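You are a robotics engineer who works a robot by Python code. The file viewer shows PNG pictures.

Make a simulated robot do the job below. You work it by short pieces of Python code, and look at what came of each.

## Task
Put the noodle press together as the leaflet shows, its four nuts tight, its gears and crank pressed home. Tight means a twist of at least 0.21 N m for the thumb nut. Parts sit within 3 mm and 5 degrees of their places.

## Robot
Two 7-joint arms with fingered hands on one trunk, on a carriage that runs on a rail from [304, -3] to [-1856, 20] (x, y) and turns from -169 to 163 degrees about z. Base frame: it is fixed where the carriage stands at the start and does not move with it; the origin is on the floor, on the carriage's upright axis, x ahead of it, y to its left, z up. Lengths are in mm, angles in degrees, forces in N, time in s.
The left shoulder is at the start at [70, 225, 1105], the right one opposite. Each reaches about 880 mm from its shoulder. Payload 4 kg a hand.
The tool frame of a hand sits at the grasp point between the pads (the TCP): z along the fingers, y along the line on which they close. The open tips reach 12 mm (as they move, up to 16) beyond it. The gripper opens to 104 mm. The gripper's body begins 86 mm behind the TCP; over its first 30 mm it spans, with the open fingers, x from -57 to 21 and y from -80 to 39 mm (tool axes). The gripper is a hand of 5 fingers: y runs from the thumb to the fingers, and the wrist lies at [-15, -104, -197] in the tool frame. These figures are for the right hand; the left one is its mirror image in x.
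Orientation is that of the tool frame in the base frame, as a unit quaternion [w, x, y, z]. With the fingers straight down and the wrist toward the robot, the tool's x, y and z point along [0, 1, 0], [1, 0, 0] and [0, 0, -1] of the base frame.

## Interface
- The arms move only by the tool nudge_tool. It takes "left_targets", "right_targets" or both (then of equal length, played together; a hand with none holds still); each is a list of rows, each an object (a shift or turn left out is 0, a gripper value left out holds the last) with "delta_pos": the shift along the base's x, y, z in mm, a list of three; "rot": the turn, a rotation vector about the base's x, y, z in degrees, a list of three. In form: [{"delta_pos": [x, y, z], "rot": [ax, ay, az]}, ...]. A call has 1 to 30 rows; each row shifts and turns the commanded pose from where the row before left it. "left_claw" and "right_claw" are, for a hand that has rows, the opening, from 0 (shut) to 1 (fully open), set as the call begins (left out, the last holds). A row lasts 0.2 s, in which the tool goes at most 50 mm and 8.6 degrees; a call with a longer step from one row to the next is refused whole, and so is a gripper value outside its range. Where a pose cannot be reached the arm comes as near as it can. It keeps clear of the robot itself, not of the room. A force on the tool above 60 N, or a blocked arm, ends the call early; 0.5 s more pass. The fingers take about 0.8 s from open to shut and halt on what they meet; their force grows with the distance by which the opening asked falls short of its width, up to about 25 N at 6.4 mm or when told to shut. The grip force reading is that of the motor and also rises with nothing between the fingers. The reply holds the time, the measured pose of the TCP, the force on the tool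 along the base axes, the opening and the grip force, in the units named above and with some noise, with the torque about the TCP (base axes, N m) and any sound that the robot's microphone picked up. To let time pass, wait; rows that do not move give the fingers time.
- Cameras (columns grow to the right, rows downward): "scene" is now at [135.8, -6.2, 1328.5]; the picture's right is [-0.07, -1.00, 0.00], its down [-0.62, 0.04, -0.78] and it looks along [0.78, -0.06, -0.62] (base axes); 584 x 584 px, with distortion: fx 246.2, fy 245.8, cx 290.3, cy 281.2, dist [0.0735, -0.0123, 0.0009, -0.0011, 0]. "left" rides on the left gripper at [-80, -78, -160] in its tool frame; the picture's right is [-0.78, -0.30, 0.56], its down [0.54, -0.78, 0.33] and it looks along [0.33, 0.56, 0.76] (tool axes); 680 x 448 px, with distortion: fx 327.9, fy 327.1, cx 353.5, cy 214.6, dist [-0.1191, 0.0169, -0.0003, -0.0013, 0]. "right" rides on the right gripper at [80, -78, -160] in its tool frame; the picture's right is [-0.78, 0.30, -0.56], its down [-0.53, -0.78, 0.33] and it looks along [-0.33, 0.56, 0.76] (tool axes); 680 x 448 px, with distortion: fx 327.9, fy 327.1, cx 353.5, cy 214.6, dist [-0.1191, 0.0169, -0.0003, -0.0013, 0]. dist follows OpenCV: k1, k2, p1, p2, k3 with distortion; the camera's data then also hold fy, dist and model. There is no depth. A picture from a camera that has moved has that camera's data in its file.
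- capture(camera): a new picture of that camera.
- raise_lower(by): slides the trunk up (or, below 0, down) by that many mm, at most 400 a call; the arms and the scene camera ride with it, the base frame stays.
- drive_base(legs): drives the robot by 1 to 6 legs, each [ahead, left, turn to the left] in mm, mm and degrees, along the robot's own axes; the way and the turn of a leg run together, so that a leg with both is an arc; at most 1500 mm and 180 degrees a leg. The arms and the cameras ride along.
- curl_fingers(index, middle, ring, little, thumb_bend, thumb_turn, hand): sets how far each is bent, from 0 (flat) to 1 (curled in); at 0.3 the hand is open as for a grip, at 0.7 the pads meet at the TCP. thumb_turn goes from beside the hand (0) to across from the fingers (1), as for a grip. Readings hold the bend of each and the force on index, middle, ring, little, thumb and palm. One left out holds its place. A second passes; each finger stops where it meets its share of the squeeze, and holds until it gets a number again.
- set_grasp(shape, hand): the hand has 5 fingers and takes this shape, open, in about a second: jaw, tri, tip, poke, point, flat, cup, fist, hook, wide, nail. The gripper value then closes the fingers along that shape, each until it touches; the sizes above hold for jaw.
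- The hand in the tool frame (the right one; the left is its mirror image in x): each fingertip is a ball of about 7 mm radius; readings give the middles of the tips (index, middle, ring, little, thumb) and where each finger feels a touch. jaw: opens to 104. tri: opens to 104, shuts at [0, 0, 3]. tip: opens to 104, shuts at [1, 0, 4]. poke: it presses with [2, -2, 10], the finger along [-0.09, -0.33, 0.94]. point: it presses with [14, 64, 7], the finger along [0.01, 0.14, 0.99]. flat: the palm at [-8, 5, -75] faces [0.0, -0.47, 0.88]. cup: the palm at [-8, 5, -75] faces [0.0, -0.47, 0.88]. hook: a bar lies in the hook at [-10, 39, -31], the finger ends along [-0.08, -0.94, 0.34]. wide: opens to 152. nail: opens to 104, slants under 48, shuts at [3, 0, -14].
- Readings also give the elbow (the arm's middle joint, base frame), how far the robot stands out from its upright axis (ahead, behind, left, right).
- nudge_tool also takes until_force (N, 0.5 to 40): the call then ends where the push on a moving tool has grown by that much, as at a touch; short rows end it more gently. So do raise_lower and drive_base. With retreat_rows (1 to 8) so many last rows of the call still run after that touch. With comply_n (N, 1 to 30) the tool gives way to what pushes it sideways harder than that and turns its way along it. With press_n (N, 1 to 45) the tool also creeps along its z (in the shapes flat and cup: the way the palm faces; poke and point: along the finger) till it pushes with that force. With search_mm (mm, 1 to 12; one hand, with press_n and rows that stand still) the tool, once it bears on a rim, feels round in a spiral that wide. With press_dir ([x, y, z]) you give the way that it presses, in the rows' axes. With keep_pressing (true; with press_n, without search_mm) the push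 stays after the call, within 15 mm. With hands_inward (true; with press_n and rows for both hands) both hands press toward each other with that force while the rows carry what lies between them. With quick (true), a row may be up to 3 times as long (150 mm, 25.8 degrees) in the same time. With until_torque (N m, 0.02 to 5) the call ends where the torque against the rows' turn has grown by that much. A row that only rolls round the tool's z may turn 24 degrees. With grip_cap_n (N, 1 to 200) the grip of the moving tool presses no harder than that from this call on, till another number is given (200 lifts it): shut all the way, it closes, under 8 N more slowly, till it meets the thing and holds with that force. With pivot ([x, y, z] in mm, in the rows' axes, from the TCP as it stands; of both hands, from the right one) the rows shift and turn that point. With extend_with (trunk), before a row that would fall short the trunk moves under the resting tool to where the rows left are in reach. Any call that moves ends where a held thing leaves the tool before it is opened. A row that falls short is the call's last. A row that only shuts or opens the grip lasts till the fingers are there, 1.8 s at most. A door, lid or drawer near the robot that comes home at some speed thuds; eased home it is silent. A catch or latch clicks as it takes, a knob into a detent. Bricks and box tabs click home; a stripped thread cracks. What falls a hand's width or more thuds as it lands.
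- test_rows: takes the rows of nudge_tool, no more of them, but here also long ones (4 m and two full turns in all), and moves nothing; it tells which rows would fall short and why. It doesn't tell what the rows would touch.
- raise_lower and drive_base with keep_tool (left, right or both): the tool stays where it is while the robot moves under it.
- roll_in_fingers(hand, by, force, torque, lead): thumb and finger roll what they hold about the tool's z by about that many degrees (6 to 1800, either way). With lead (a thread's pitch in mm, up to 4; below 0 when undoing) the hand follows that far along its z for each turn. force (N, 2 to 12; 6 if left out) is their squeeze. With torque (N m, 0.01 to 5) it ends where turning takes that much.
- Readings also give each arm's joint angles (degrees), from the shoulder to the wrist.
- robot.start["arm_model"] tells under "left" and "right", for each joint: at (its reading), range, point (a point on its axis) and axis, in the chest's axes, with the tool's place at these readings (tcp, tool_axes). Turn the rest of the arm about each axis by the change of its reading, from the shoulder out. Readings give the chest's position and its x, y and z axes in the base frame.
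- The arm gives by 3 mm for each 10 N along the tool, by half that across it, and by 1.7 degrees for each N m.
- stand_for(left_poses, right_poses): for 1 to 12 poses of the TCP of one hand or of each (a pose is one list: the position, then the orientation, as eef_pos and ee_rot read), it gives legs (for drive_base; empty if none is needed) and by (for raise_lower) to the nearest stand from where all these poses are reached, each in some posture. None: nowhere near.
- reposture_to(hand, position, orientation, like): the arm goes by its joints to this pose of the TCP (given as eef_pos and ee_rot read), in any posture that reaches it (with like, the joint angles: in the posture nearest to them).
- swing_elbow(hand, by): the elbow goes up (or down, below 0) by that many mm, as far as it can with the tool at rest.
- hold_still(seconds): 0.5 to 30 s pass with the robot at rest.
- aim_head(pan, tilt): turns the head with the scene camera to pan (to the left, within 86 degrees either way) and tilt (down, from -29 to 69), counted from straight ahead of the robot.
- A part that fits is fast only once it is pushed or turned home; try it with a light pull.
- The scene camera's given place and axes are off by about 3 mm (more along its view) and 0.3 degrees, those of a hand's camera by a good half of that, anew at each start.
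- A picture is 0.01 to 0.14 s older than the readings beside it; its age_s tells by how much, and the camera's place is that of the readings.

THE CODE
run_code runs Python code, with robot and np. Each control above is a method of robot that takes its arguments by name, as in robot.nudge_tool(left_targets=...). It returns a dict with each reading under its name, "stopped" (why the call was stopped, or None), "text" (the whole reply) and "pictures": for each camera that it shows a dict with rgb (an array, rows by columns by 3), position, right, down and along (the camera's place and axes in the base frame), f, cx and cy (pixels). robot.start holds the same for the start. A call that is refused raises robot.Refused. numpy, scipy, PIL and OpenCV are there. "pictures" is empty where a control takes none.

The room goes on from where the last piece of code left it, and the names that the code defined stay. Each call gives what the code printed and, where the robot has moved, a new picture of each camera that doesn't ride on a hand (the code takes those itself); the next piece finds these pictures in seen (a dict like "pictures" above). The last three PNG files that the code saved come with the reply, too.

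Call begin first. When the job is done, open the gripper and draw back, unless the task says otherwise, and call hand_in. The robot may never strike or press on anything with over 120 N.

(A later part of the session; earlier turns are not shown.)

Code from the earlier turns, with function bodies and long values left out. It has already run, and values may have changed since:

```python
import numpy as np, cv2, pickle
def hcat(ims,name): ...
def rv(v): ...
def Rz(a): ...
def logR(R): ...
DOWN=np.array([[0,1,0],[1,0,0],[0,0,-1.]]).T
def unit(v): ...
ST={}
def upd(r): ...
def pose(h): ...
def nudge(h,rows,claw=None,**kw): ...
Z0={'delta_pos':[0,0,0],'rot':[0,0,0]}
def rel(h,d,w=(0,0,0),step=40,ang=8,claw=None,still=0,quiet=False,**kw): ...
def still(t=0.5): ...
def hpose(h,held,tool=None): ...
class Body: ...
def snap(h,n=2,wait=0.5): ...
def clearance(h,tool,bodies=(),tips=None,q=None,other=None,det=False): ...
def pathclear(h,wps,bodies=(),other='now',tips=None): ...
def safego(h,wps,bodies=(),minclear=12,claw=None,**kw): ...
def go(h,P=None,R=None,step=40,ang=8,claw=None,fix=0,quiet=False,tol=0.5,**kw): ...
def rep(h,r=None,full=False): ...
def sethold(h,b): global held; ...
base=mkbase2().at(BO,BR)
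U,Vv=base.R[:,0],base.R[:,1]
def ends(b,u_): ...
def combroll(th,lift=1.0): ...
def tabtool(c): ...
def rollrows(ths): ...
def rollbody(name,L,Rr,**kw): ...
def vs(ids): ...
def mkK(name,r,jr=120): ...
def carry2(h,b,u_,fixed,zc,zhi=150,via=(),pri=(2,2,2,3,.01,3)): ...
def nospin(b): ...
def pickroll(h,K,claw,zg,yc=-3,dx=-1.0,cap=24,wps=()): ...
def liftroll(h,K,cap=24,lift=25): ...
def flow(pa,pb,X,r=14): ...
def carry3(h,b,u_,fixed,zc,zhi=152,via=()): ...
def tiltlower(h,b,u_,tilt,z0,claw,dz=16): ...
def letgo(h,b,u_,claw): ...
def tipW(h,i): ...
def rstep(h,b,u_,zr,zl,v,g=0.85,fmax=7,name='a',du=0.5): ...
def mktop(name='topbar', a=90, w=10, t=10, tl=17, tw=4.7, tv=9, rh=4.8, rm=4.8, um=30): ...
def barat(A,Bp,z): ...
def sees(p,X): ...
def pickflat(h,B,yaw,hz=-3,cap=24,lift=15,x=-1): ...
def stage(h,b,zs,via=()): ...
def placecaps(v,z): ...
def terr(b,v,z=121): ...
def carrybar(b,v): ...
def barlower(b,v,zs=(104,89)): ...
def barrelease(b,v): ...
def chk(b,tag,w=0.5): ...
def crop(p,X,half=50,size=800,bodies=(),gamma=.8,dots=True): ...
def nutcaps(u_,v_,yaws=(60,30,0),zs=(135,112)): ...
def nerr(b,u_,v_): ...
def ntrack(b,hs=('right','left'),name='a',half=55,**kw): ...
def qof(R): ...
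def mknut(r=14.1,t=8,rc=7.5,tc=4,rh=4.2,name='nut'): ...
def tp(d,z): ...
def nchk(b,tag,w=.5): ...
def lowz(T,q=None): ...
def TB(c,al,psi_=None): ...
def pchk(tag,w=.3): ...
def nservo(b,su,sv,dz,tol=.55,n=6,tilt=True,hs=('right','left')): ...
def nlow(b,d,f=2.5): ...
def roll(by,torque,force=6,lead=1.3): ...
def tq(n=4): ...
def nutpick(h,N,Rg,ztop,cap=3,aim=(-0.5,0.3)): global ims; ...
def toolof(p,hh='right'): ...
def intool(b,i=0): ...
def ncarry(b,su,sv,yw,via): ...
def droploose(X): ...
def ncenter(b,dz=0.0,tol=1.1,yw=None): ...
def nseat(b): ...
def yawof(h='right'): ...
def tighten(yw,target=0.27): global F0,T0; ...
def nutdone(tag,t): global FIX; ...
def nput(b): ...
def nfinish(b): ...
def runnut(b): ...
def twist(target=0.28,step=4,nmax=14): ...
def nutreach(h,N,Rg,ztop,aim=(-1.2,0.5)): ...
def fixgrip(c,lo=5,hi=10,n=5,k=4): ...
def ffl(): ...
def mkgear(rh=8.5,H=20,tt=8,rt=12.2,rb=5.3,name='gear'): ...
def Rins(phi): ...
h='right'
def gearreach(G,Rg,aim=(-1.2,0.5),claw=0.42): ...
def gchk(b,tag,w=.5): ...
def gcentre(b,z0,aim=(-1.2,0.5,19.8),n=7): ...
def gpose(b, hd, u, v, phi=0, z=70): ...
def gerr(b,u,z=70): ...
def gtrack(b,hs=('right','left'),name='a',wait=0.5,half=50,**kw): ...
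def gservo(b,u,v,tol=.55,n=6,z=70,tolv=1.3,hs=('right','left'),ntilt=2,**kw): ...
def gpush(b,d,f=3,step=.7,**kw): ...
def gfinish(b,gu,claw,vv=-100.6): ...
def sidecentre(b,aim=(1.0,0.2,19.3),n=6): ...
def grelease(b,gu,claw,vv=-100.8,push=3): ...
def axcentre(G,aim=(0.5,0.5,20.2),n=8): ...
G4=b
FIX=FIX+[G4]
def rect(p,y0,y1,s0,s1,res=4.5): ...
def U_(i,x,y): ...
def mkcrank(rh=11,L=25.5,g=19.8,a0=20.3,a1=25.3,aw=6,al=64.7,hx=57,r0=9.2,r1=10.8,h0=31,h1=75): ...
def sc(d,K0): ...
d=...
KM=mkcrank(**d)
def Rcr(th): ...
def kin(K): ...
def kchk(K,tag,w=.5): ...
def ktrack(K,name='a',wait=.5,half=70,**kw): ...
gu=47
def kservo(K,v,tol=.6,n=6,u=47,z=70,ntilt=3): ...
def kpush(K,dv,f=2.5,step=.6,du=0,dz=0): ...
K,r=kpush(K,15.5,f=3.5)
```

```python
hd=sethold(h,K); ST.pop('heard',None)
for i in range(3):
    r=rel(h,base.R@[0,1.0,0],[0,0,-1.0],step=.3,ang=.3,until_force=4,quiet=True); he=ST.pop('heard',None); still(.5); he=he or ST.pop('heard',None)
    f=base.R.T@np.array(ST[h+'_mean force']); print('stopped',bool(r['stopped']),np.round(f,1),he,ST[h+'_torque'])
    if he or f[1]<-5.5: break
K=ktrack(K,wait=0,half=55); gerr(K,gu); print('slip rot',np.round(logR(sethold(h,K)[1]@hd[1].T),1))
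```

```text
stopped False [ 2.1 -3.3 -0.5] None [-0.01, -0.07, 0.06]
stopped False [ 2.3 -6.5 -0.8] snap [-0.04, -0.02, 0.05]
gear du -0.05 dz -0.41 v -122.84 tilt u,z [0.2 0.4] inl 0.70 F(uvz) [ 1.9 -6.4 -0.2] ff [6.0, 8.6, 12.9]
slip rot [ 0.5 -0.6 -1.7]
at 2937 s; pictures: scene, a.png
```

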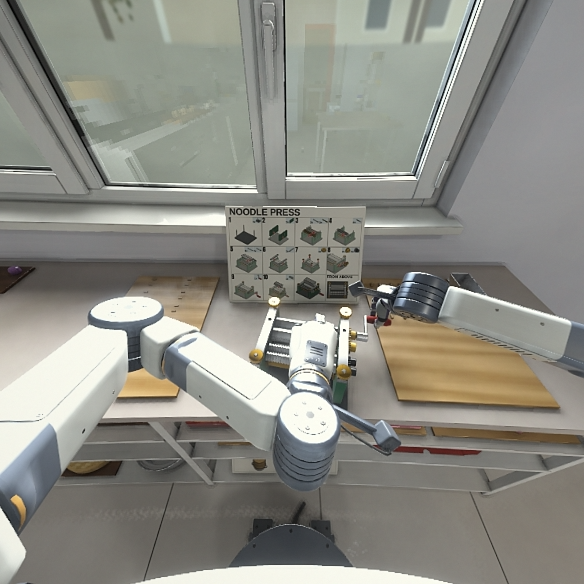

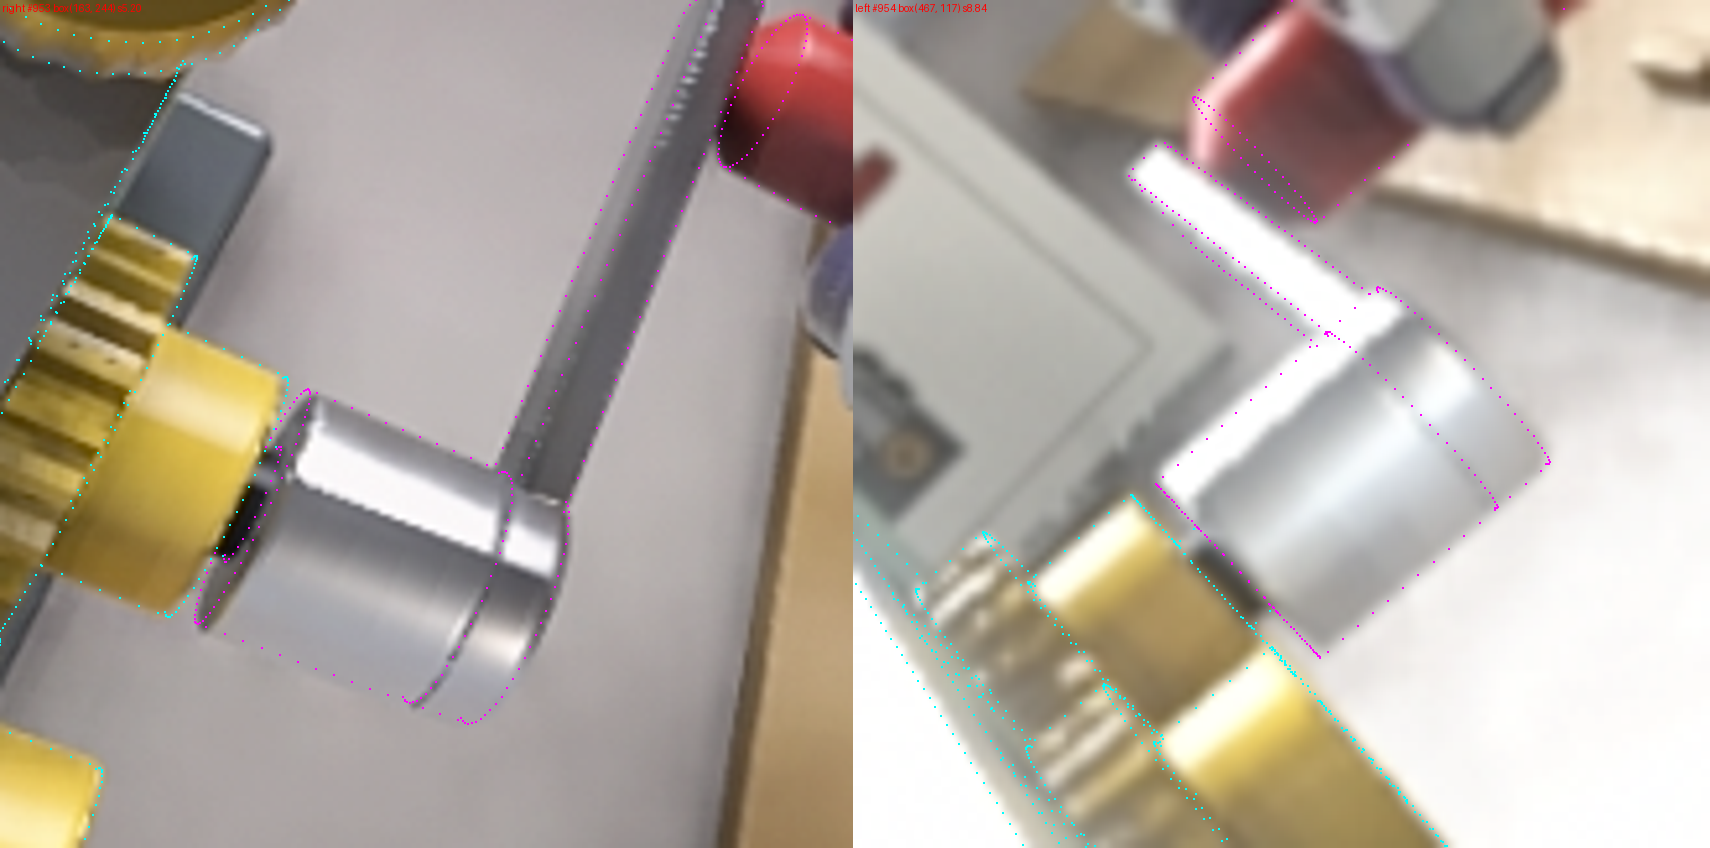

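```python
ST.pop('heard',None)
r=rel(h,base.R@[0.3,-1.8,0],[0,0,1.5],step=.4,ang=.3,quiet=True); still(.5); print(np.round(base.R.T@np.array(ST[h+'_mean force']),1),ST.pop('heard',None))
K=ktrack(K,wait=0,name=None); gerr(K,gu)
def kturn(K,deg):
    hd=sethold(h,K); P0,R0=pose(h); c=K.O
    n=int(np.ceil(abs(deg)/1.5)); rows=[]; Pp=P0
    for i in range(n):
        Pn=c+rv(Vv*deg*(i+1)/n)@(P0-c); rows.append({'delta_pos':(Pn-Pp).tolist(),'rot':(Vv*deg/n).tolist()}); Pp=Pn
    r=nudge(h,rows,until_force=4); he=ST.pop('heard',None); still(.5); f=base.R.T@np.array(ST[h+'_mean force']); print('stopped',bool(r['stopped']),np.round(f,1),he,ST.pop('heard',None))
    K=ktrack(K.at(*hpose(h,hd)),wait=0,half=70); gerr(K,gu); x=base.R.T@K.R[:,0]; print('arm angle',np.degrees(np.arctan2(-x[2],x[0]))); return K,r,f
K,r,f=kturn(K,15)
if not r['stopped'] and np.linalg.norm(f)<4.5: K,r,f=kturn(K,15)
```

```text
[ 0.9 -4.7 -1.3] pop
gear du 0.09 dz -0.28 v -122.95 tilt u,z [ 0.7 -0.3] inl 0.73 F(uvz) [ 1.4 -4.8 -1.4] ff [6.9, 8.1, 13.5]
stopped False [ 0.9 -3.7 -1. ] None None
gear du 0.17 dz 0.30 v -123.01 tilt u,z [ 0.5 -0.9] inl 0.74 F(uvz) [ 0.9 -4.6  0.2] ff [6.8, 8.1, 13.6]
arm angle 14.129374432979356
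stopped False [ 2.6 -3.  -0.8] None None
gear du -0.33 dz 0.36 v -123.14 tilt u,z [-0.3 -1.2] inl 0.78 F(uvz) [ 2.8 -2.7 -1.2] ff [7.1, 8.9, 13.3]
arm angle 29.036407727343573
at 2944 s; pictures: scene, a.png
```

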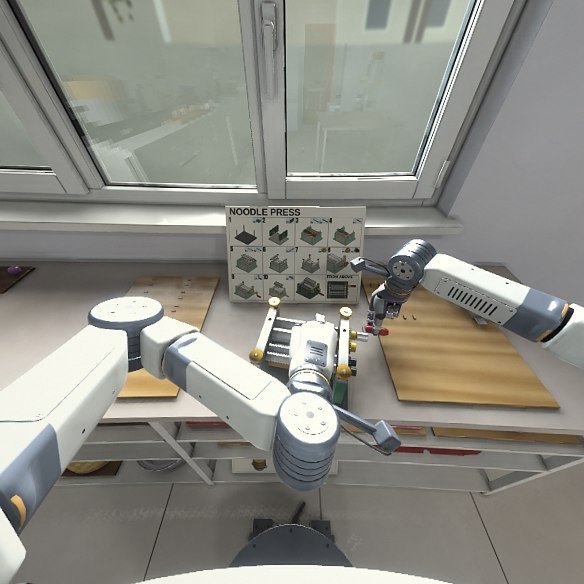

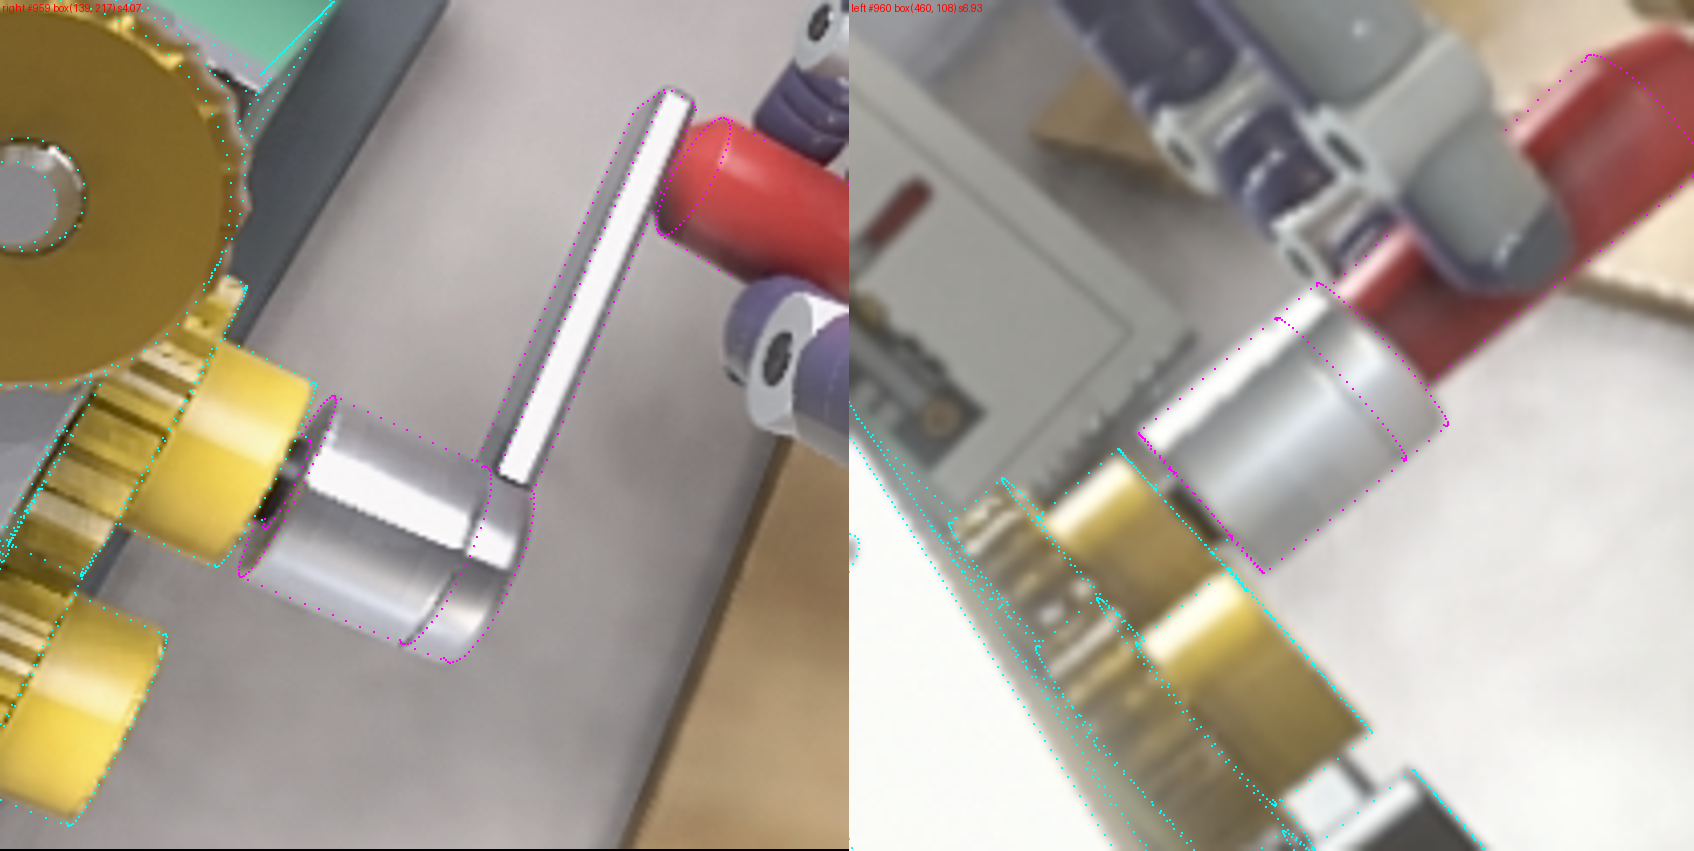

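```python
r=rel(h,base.R@[1.0,-2.2,0],step=.5,quiet=True); still(.5); print(np.round(base.R.T@np.array(ST[h+'_mean force']),1),ST.pop('heard',None))
P0,R0=pose(h); c=K.O
for dg in (16,22): pathclear(h,[(c+rv(Vv*dg)@(P0-c),rv(Vv*dg)@R0)],FIX)
K,r,f=kturn(K,17)
```

```text
[-0.8 -0.9 -0.1] None
path {'room': 24.5, 'base': 47.7, 'plate': 58.5, 'roller2': 34.2, 'nutRR': 58.7, 'gear4': 47.8} ikerr 0.0 q [ 66.  40. -72.  80.  79. -93.  50.]
path {'room': 17.8, 'base': 45.8, 'plate': 57.9, 'roller2': 33.9, 'nutRR': 59.4, 'gear4': 47.6} ikerr 0.0 q [ 66.  38. -72.  74.  83. -96.  47.]
stopped False [ 0.8 -0.1 -0.8] None None
gear du 0.09 dz -0.04 v -123.16 tilt u,z [-0.5 -1. ] inl 0.72 F(uvz) [ 0.7 -0.1 -1. ] ff [6.4, 8.2, 13.5]
arm angle 44.969309180240074
at 2949 s; pictures: scene, a.png
```

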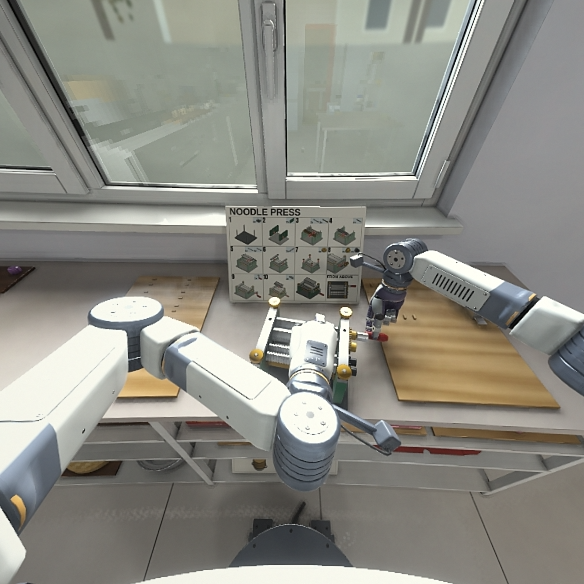

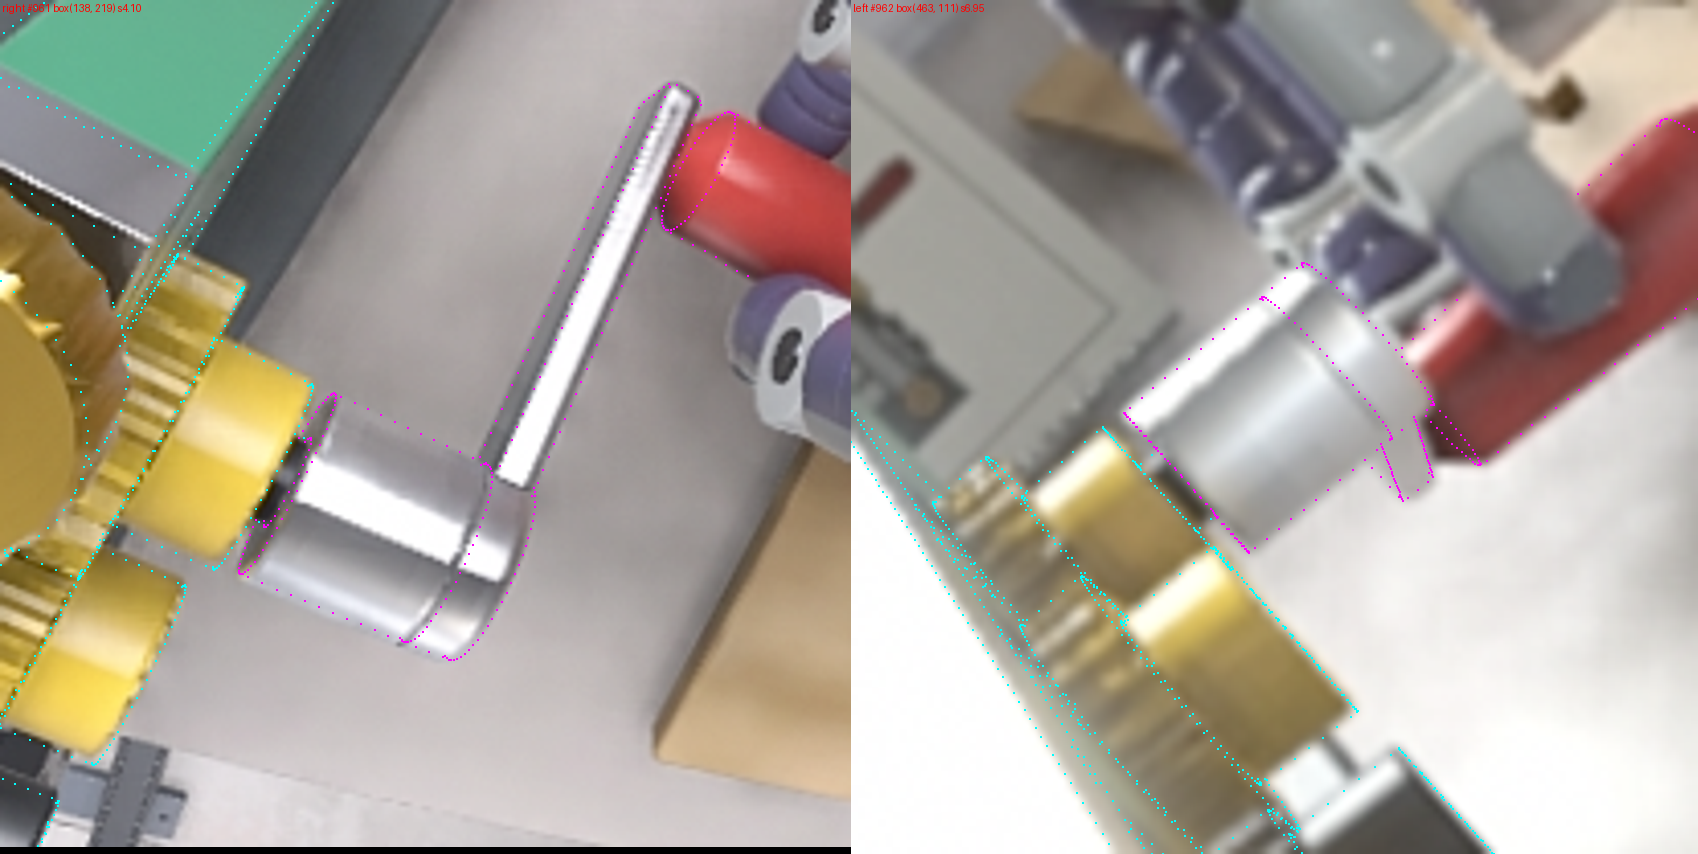

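```python
ST.pop('heard',None)
r=nudge(h,[Z0]*4,claw=0.4); print(ST.pop('heard',None))
P0,R0=pose(h)
r=safego(h,[(P0+[0,0,30]-Vv*25,rv(Vv*-15)@R0),(base.W([[85,-215,85]])[0],Rz(-11)@DOWN)],FIX,minclear=10,step=12); print(ST.pop('heard',None))
still(1.5)
K=ktrack(KM.at(base.W([[47,-123,70]])[0],Rcr(90)),pri=(1,1,1.5,1.5,1.5,5),pivot=(0,0,10),sig=(.5,.5,1.5,1,1,12),force=True,half=90); gerr(K,gu); x=base.R.T@K.R[:,0]; print('arm angle',np.degrees(np.arctan2(-x[2],x[0])))
```

```text
None
path {'room': 35.2, 'roller2': 39.0, 'gear4': 58.0} ikerr 0.0 q [ 63.  62. -73. 123.  40. -79.  74.]
None
coarse [ 0.9 -0.2 -0.9  0.5  0.  24.1]
inliers 0.46, after search 0.71
gear du 0.15 dz -0.10 v -122.97 tilt u,z [ 0.2 -0.3] inl 0.71 F(uvz) [ 0.9 -0.9  0.7] ff [0.1, 0.0, 0.0]
arm angle 67.15767358911985
at 2956 s; pictures: scene, a.png
```

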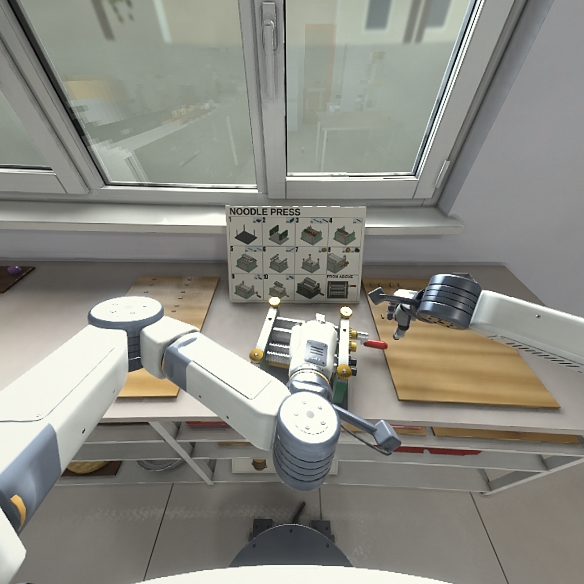

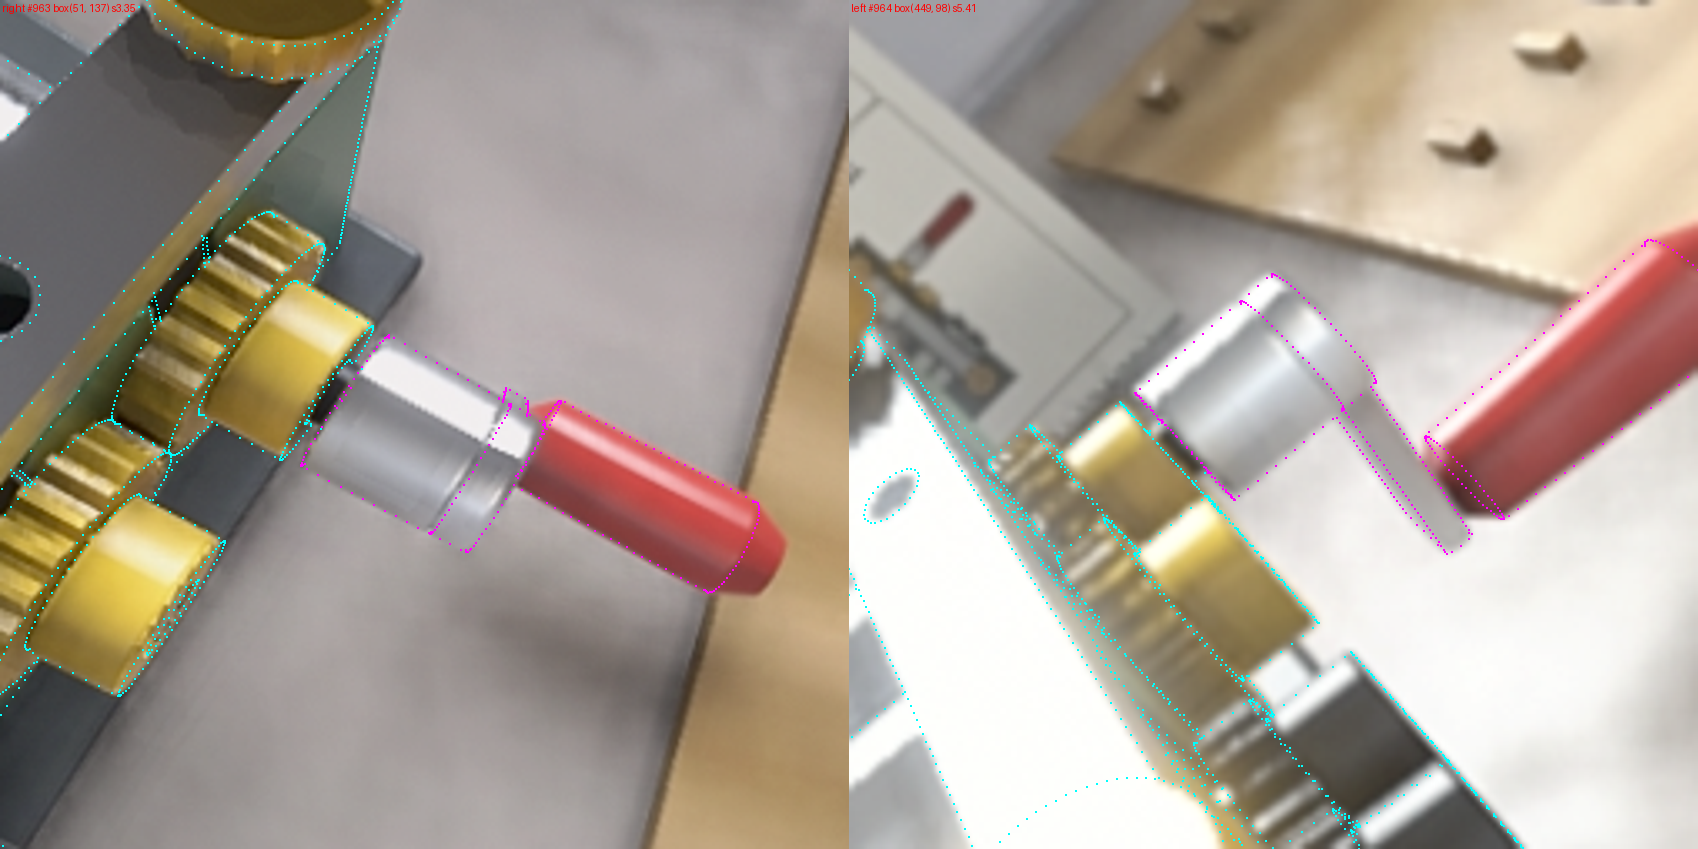

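```python
L=[(k,len(v)) for k,v in globals().items() if isinstance(v,list) and len(v)>300]; print(L)
for k,n in L:
    v=globals()[k]
    if isinstance(v[-1],dict) and 'rgb' in v[-1]:
        print(k,[x for x in v[-1] if x!='rgb']); PH=v
X=base.W([[40,-106,78]])[0]
hcat([crop(PH[i],X,22,390,[],gamma=1.1) for i in (954,958,960,962,964)],'a')
```

```text
[('SV', 965)]
SV ['position', 'right', 'down', 'along', 'f', 'cx', 'cy', 'fy', 'dist', 'model', 'age_s', 'tool', 'h', 'tools', 'caps', 'id', 'lg', 'em']
at 2956 s; pictures: a.png
```

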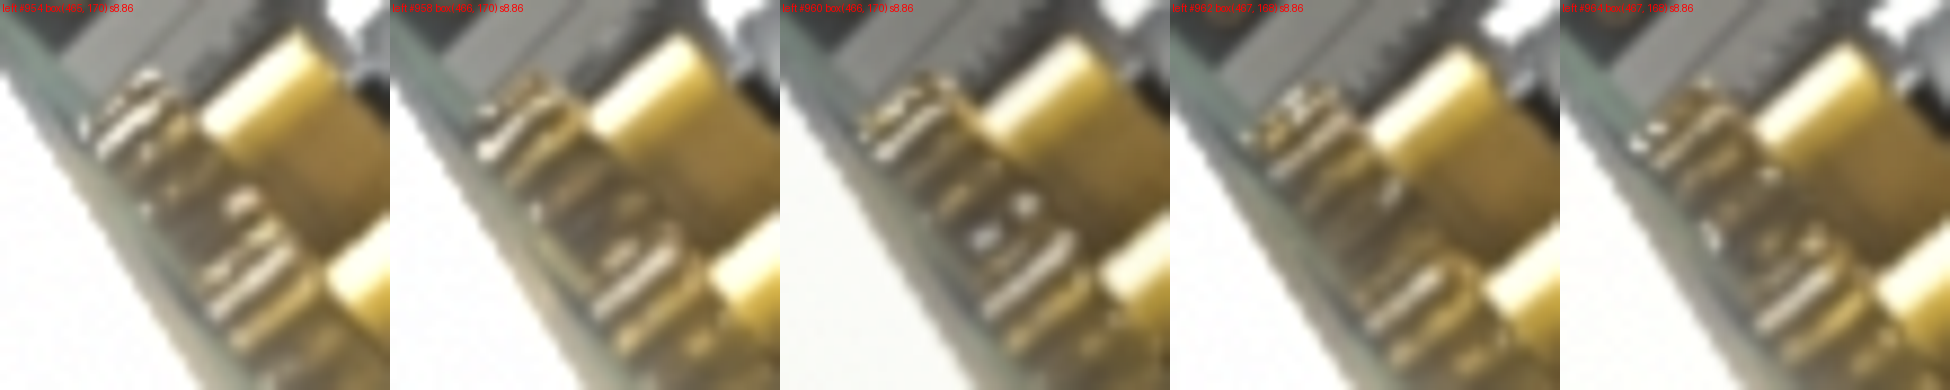

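```python
KF=K
Rd=Rz(-10.8)@DOWN
hc=base.L(K.W([[d['hx'],0,60]]))[0]; print(hc)
wps=[(base.W([[hc[0],hc[1]-3,60]])[0],Rd),(base.W([[hc[0]-2,hc[1]-3,hc[2]+2]])[0],Rd),(base.W([[35,hc[1]-3,16]])[0],Rd)]
print(pathclear(h,wps,FIX+[K]))
```

```text
[  69.72 -182.63   16.52]
path {'roller2': 27.9, 'crank': -12.6, 'roller': 48.7, 'gear1': 46.4, 'gear4': 46.7, 'other': 28.5, 'room': 19.7, 'base': 56.9, 'cutter2': 51.6, 'gear3': 49.4, 'cutter': 58.7, 'nutFR': 57.2, 'gear2': 57.7} ikerr 0.0 q [ 55.  58. -81. 127.  26. -80.  85.]
(-12.6, 0.0012301026205663375)
at 2956 s; pictures: none, as the robot has not moved
```

```python
hubonly=Body('hub'); hubonly.cyl(2,[0,0,0],11,0,26); hubonly.box([8,-6,20],[65,6,26])
for w_,th in ((wps[1],67),(wps[2],90)):
    print(clearance(h,w_,[hubonly.at(K.O,Rcr(th)),KM.at(K.O,Rcr(th))],det=True))
```

```text
{'room': 22.2, 'hub': 18.7, 'crank': 7.5}
{'room': 19.7, 'hub': 20.7, 'crank': -2.9}
at 2956 s; pictures: none, as the robot has not moved
```

```python
ST.pop('heard',None)
go(h,wps[0][0],Rd,step=15,claw=0.42,quiet=True); r=go(h,wps[1][0],Rd,step=4,until_force=3,quiet=True); rep(h,r)
def kang(K,th,name='a'):
    K=ktrack(KM.at(base.W([[47,-123,70]])[0],Rcr(th)),name=name,pri=(1,1,1.5,1.5,1.5,5),pivot=(0,0,10),sig=(.5,.5,1,1,1,6),force=True,half=90); gerr(K,gu); x=base.R.T@K.R[:,0]; K.th=np.degrees(np.arctan2(-x[2],x[0])); print('arm angle',K.th,ST.pop('heard',None)); return K
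r=rel(h,base.R@[-22,0,-2.5],step=1.2,until_force=3,quiet=True); rep(h,r)
K=kang(K,80); print(base.L([pose(h)[0]]))
```

```text
r P[773.9, -228.8, 777.5] F[0.1, -0.6, -0.2] T[-0.01, -0.01, 0.0] gap 43.3 ff[0.1, 0.0, 0.1, 0.1, 0.0]
r P[752.0, -224.5, 773.5] F[0.2, 0.3, -0.5] T[-0.02, 0.01, -0.01] gap 43.5 ff[0.1, 0.1, 0.0, 0.1, 0.1]
coarse [-0.6  1.3 -0.9 -0.5  0.6 -2. ]
inliers 0.76, after search 0.75
gear du 1.20 dz -0.27 v -123.17 tilt u,z [ 0.4 -0.5] inl 0.76 F(uvz) [ 0.5 -0.4  0.4] ff [0.0, 0.0, 0.0]
arm angle 82.16148292875683 None
[[  45.4  -188.59   15.  ]]
at 2965 s; pictures: scene, a.png
```

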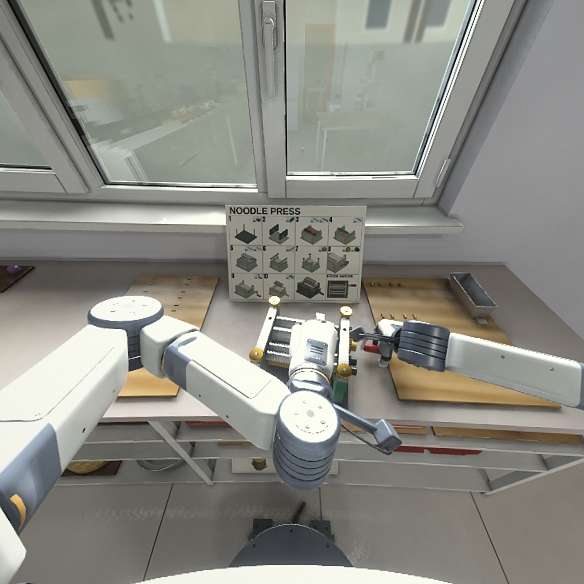

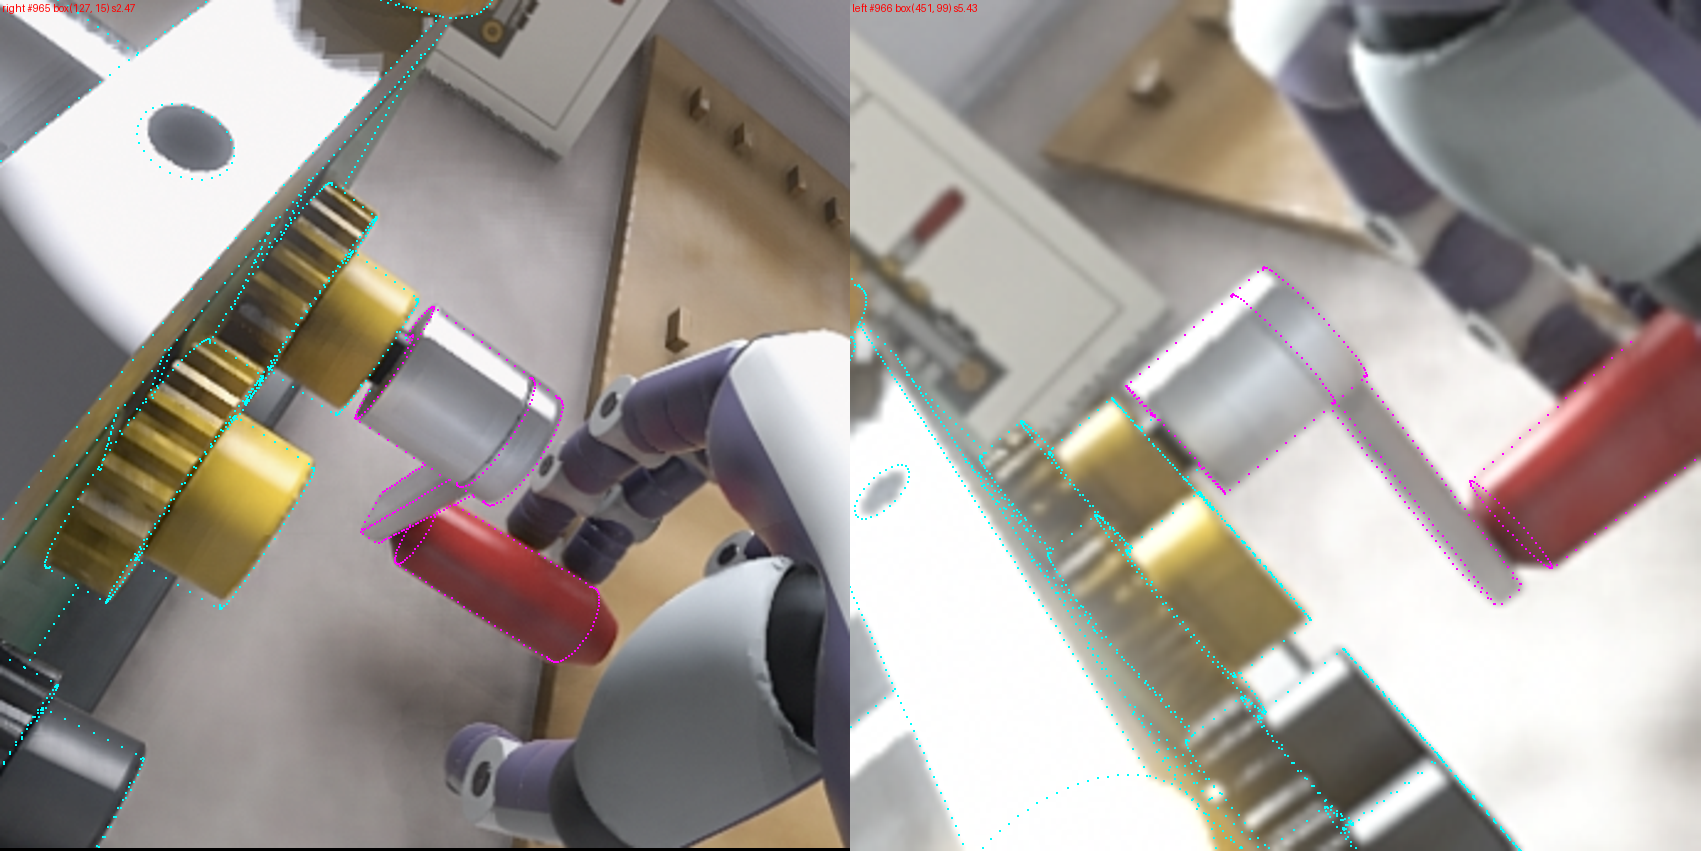

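```python
pA=K.qs
r=rel(h,base.R@[-7.8,0,0],step=.7,until_force=3,quiet=True)
K=kang(K,89); print(base.L([pose(h)[0]]))
pB=K.qs
X=base.W([[44,-104,85]])[0]
hcat([crop(q,X,55,480,[G4],gamma=.9) for q in (pA[0],pB[0])]+[crop(q,X,22,480,[],gamma=1.1) for q in (pA[1],pB[1])],'b')
```

```text
coarse [ 1.4  0.6 -0.3  0.5  0.8  3.2]
inliers 0.75, after search 0.73
gear du 0.63 dz -0.01 v -123.14 tilt u,z [ 0.3 -0.5] inl 0.75 F(uvz) [0.9 0.2 0.1] ff [0.0, 0.0, 0.1]
arm angle 88.29096464453987 None
[[  39.56 -187.87   15.7 ]]
at 2968 s; pictures: scene, a.png, b.png
```

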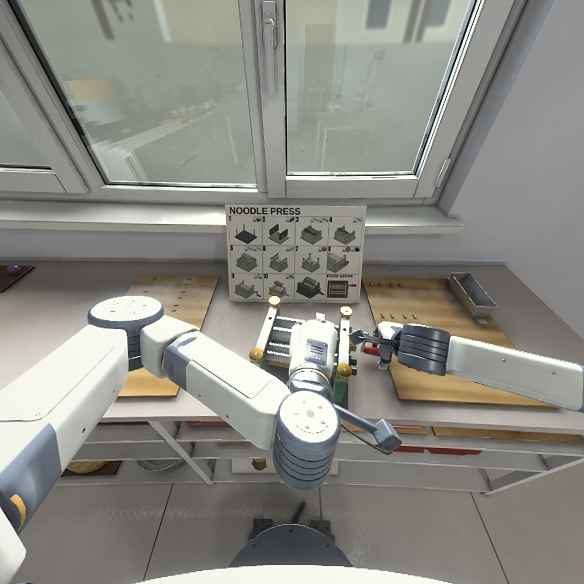

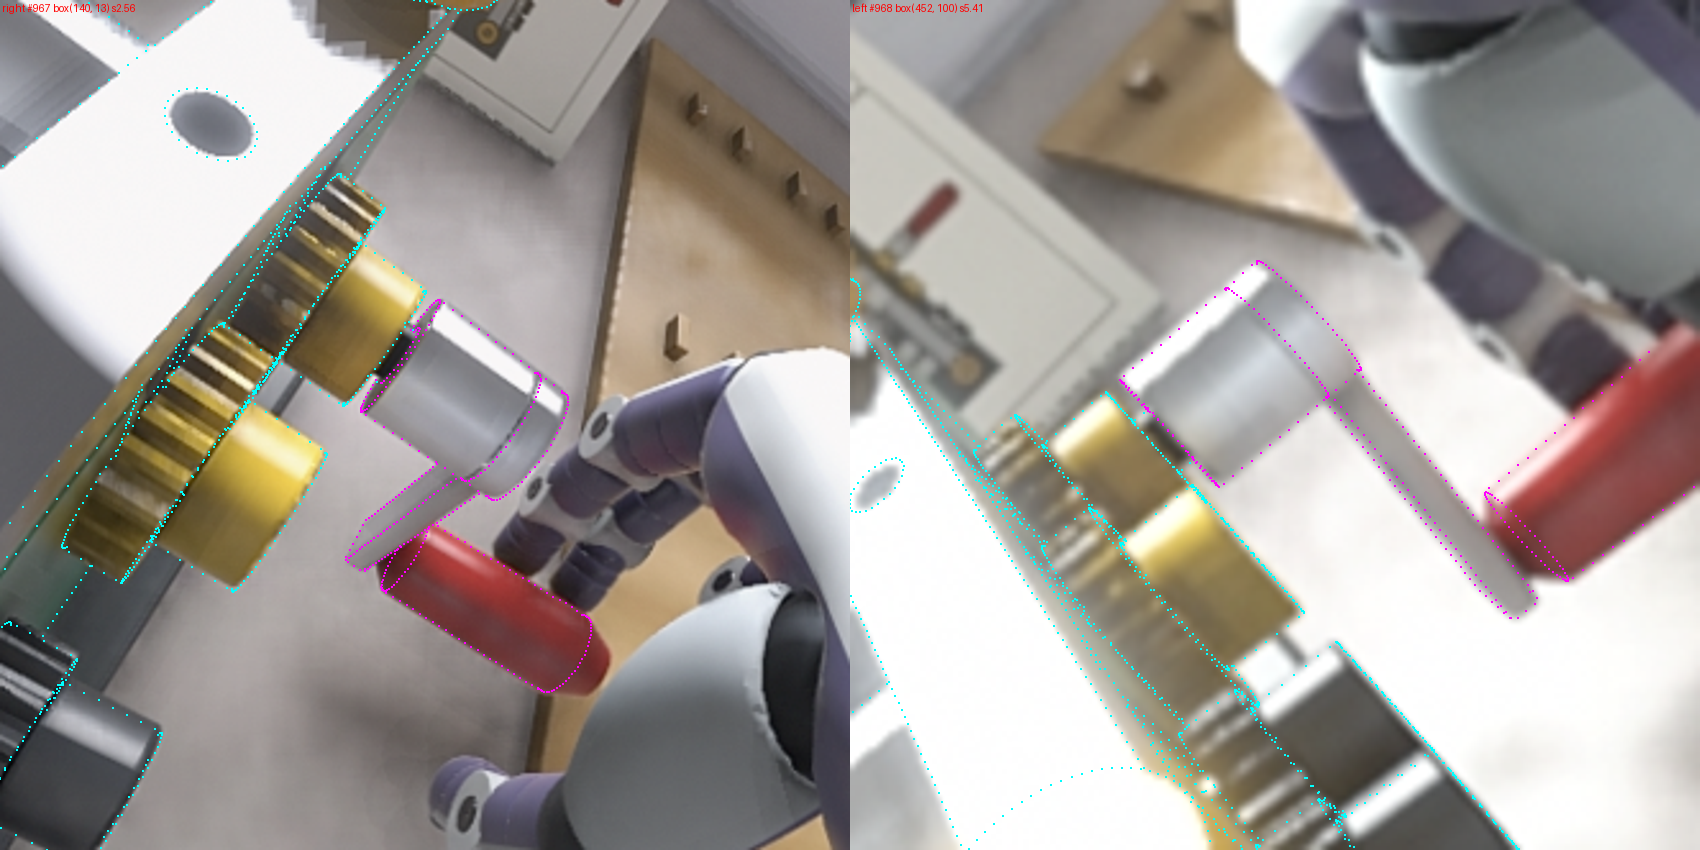

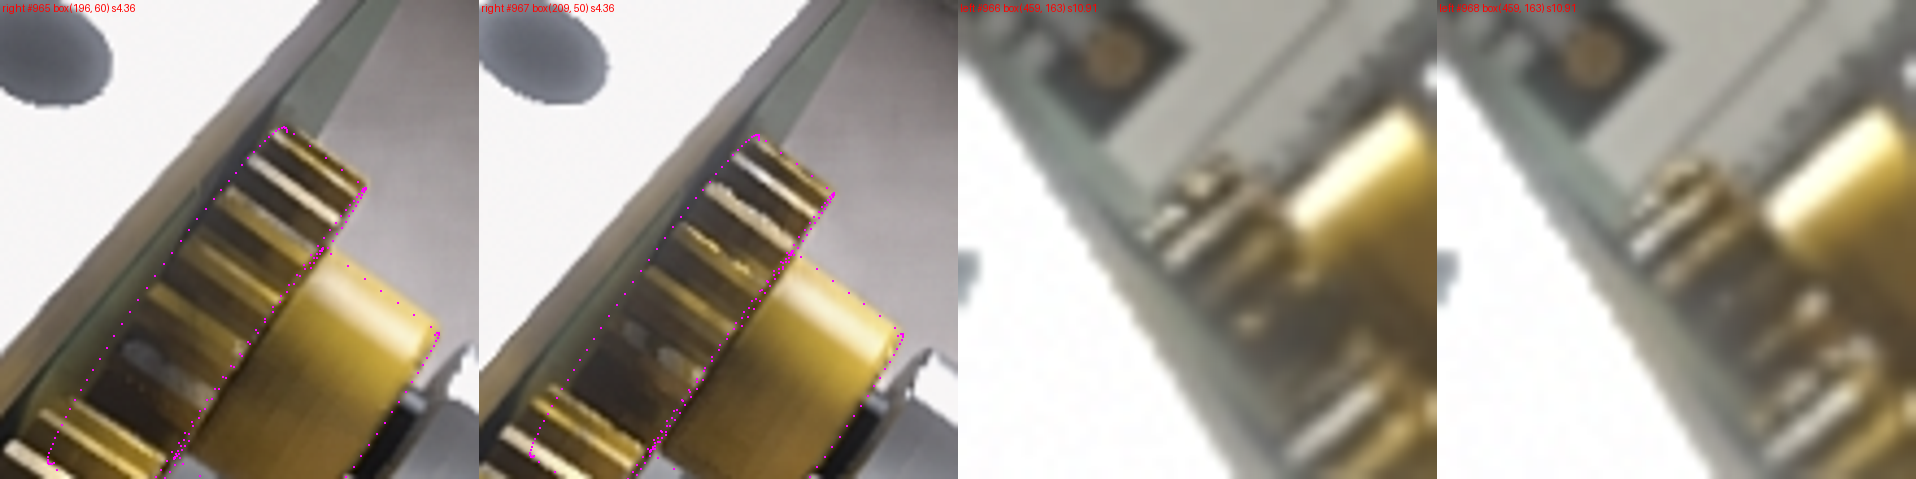

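```python
r=rel(h,base.R@[-1.8,0,0],step=.5,until_force=3,quiet=True)
r=rel(h,base.R@[9,-3,0],step=2,until_force=3,quiet=True)
r=rel(h,base.R@[0,-25,50],step=8,until_force=3,quiet=True)
r=rel(h,base.R@[0,-40,35],step=15,quiet=True)
upd(robot.set_grasp(shape='poke',hand=h)); print(ST['right_fingertips'],ST['right_shape'])
fd=unit(np.array([-.09,-.33,.94])); tip=np.array([2,-2,10.])
ax=np.cross(fd,[0,0,1]); Rp=Rins(0)@rv(np.degrees(np.arcsin(np.linalg.norm(ax)))*unit(ax)); print(Rp@fd,Vv)
def pk(u,v,z): return base.W([[u,v,z]])[0]-Rp@tip,Rp
K=kang(K,90,name=None)
print(pathclear(h,[pk(47,-260,85),pk(47,-175,70),pk(47,-150,70)],FIX+[K]))
```

```text
[[0.8, 6.0, 5.2], [-7.7, -3.7, -45.1], [-25.6, -8.2, -48.6], [-38.3, -8.8, -55.8], [10.6, -0.7, -36.5]] poke
[0.19 0.98 0.  ] [0.19 0.98 0.  ]
coarse [ 1.4  0.2 -0.1  0.9  1.2  3.9]
inliers 0.72, after search 0.72
gear du 0.02 dz 0.19 v -122.99 tilt u,z [ 0.2 -0.3] inl 0.72 F(uvz) [-0.2 -0.2 -0.9] ff [0.0, 0.0, 0.0]
arm angle 89.03477507387561 None
path {'crank': 0.6, 'roller2': 7.9, 'gear1': 35.5, 'gear4': 28.8, 'roller': 39.1, 'plate': 50.1, 'scraper': 51.3, 'topbarR': 50.8} ikerr 0.0 q [ 54.  70. -71. 113.  93. -53. 141.]
(0.6, 0.002629402111679024)
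at 2977 s; pictures: scene
```

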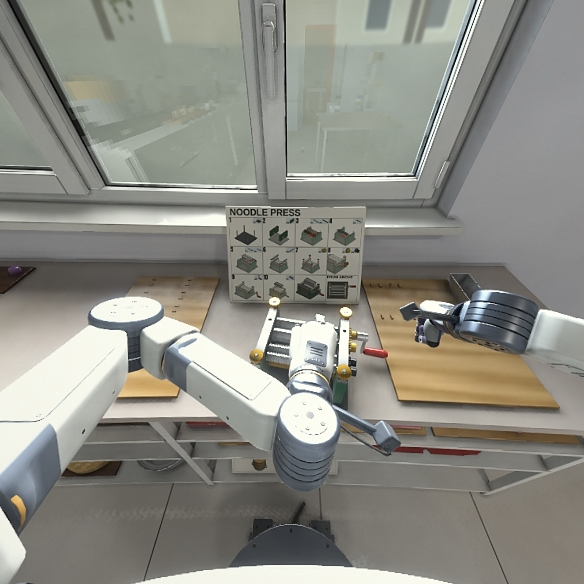

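```python
r=safego(h,[pk(47,-260,85),pk(47,-175,70)],FIX+[K],minclear=10); still(.5)
ft=np.array(ST['right_fingertips'][0]); P,R=pose(h); print(ft,base.L([P+R@ft]))
TIP=Body('tip'); TIP.circ(0,[0,0,0],7); TIP.circ(1,[0,0,0],7); TIP.circ(2,[0,0,0],7)
ps=[snap(x,2,0) for x in ('right','left')]
hcat([crop(q,base.W([[47,-160,70]])[0],70*250/np.linalg.norm(np.array(q['position'])-K.O),850,[TIP.at(P+R@ft,base.R),K]) for q in ps],'a')
```

```text
path {'crank': 25.6, 'roller2': 32.9, 'gear1': 57.9, 'gear4': 53.8} ikerr 0.0 q [ 53.  73. -70. 113.  97. -52. 136.]
[ 2.6 -0.3  3.1] [[  48.36 -183.05   69.3 ]]
at 2982 s; pictures: scene, a.png
```

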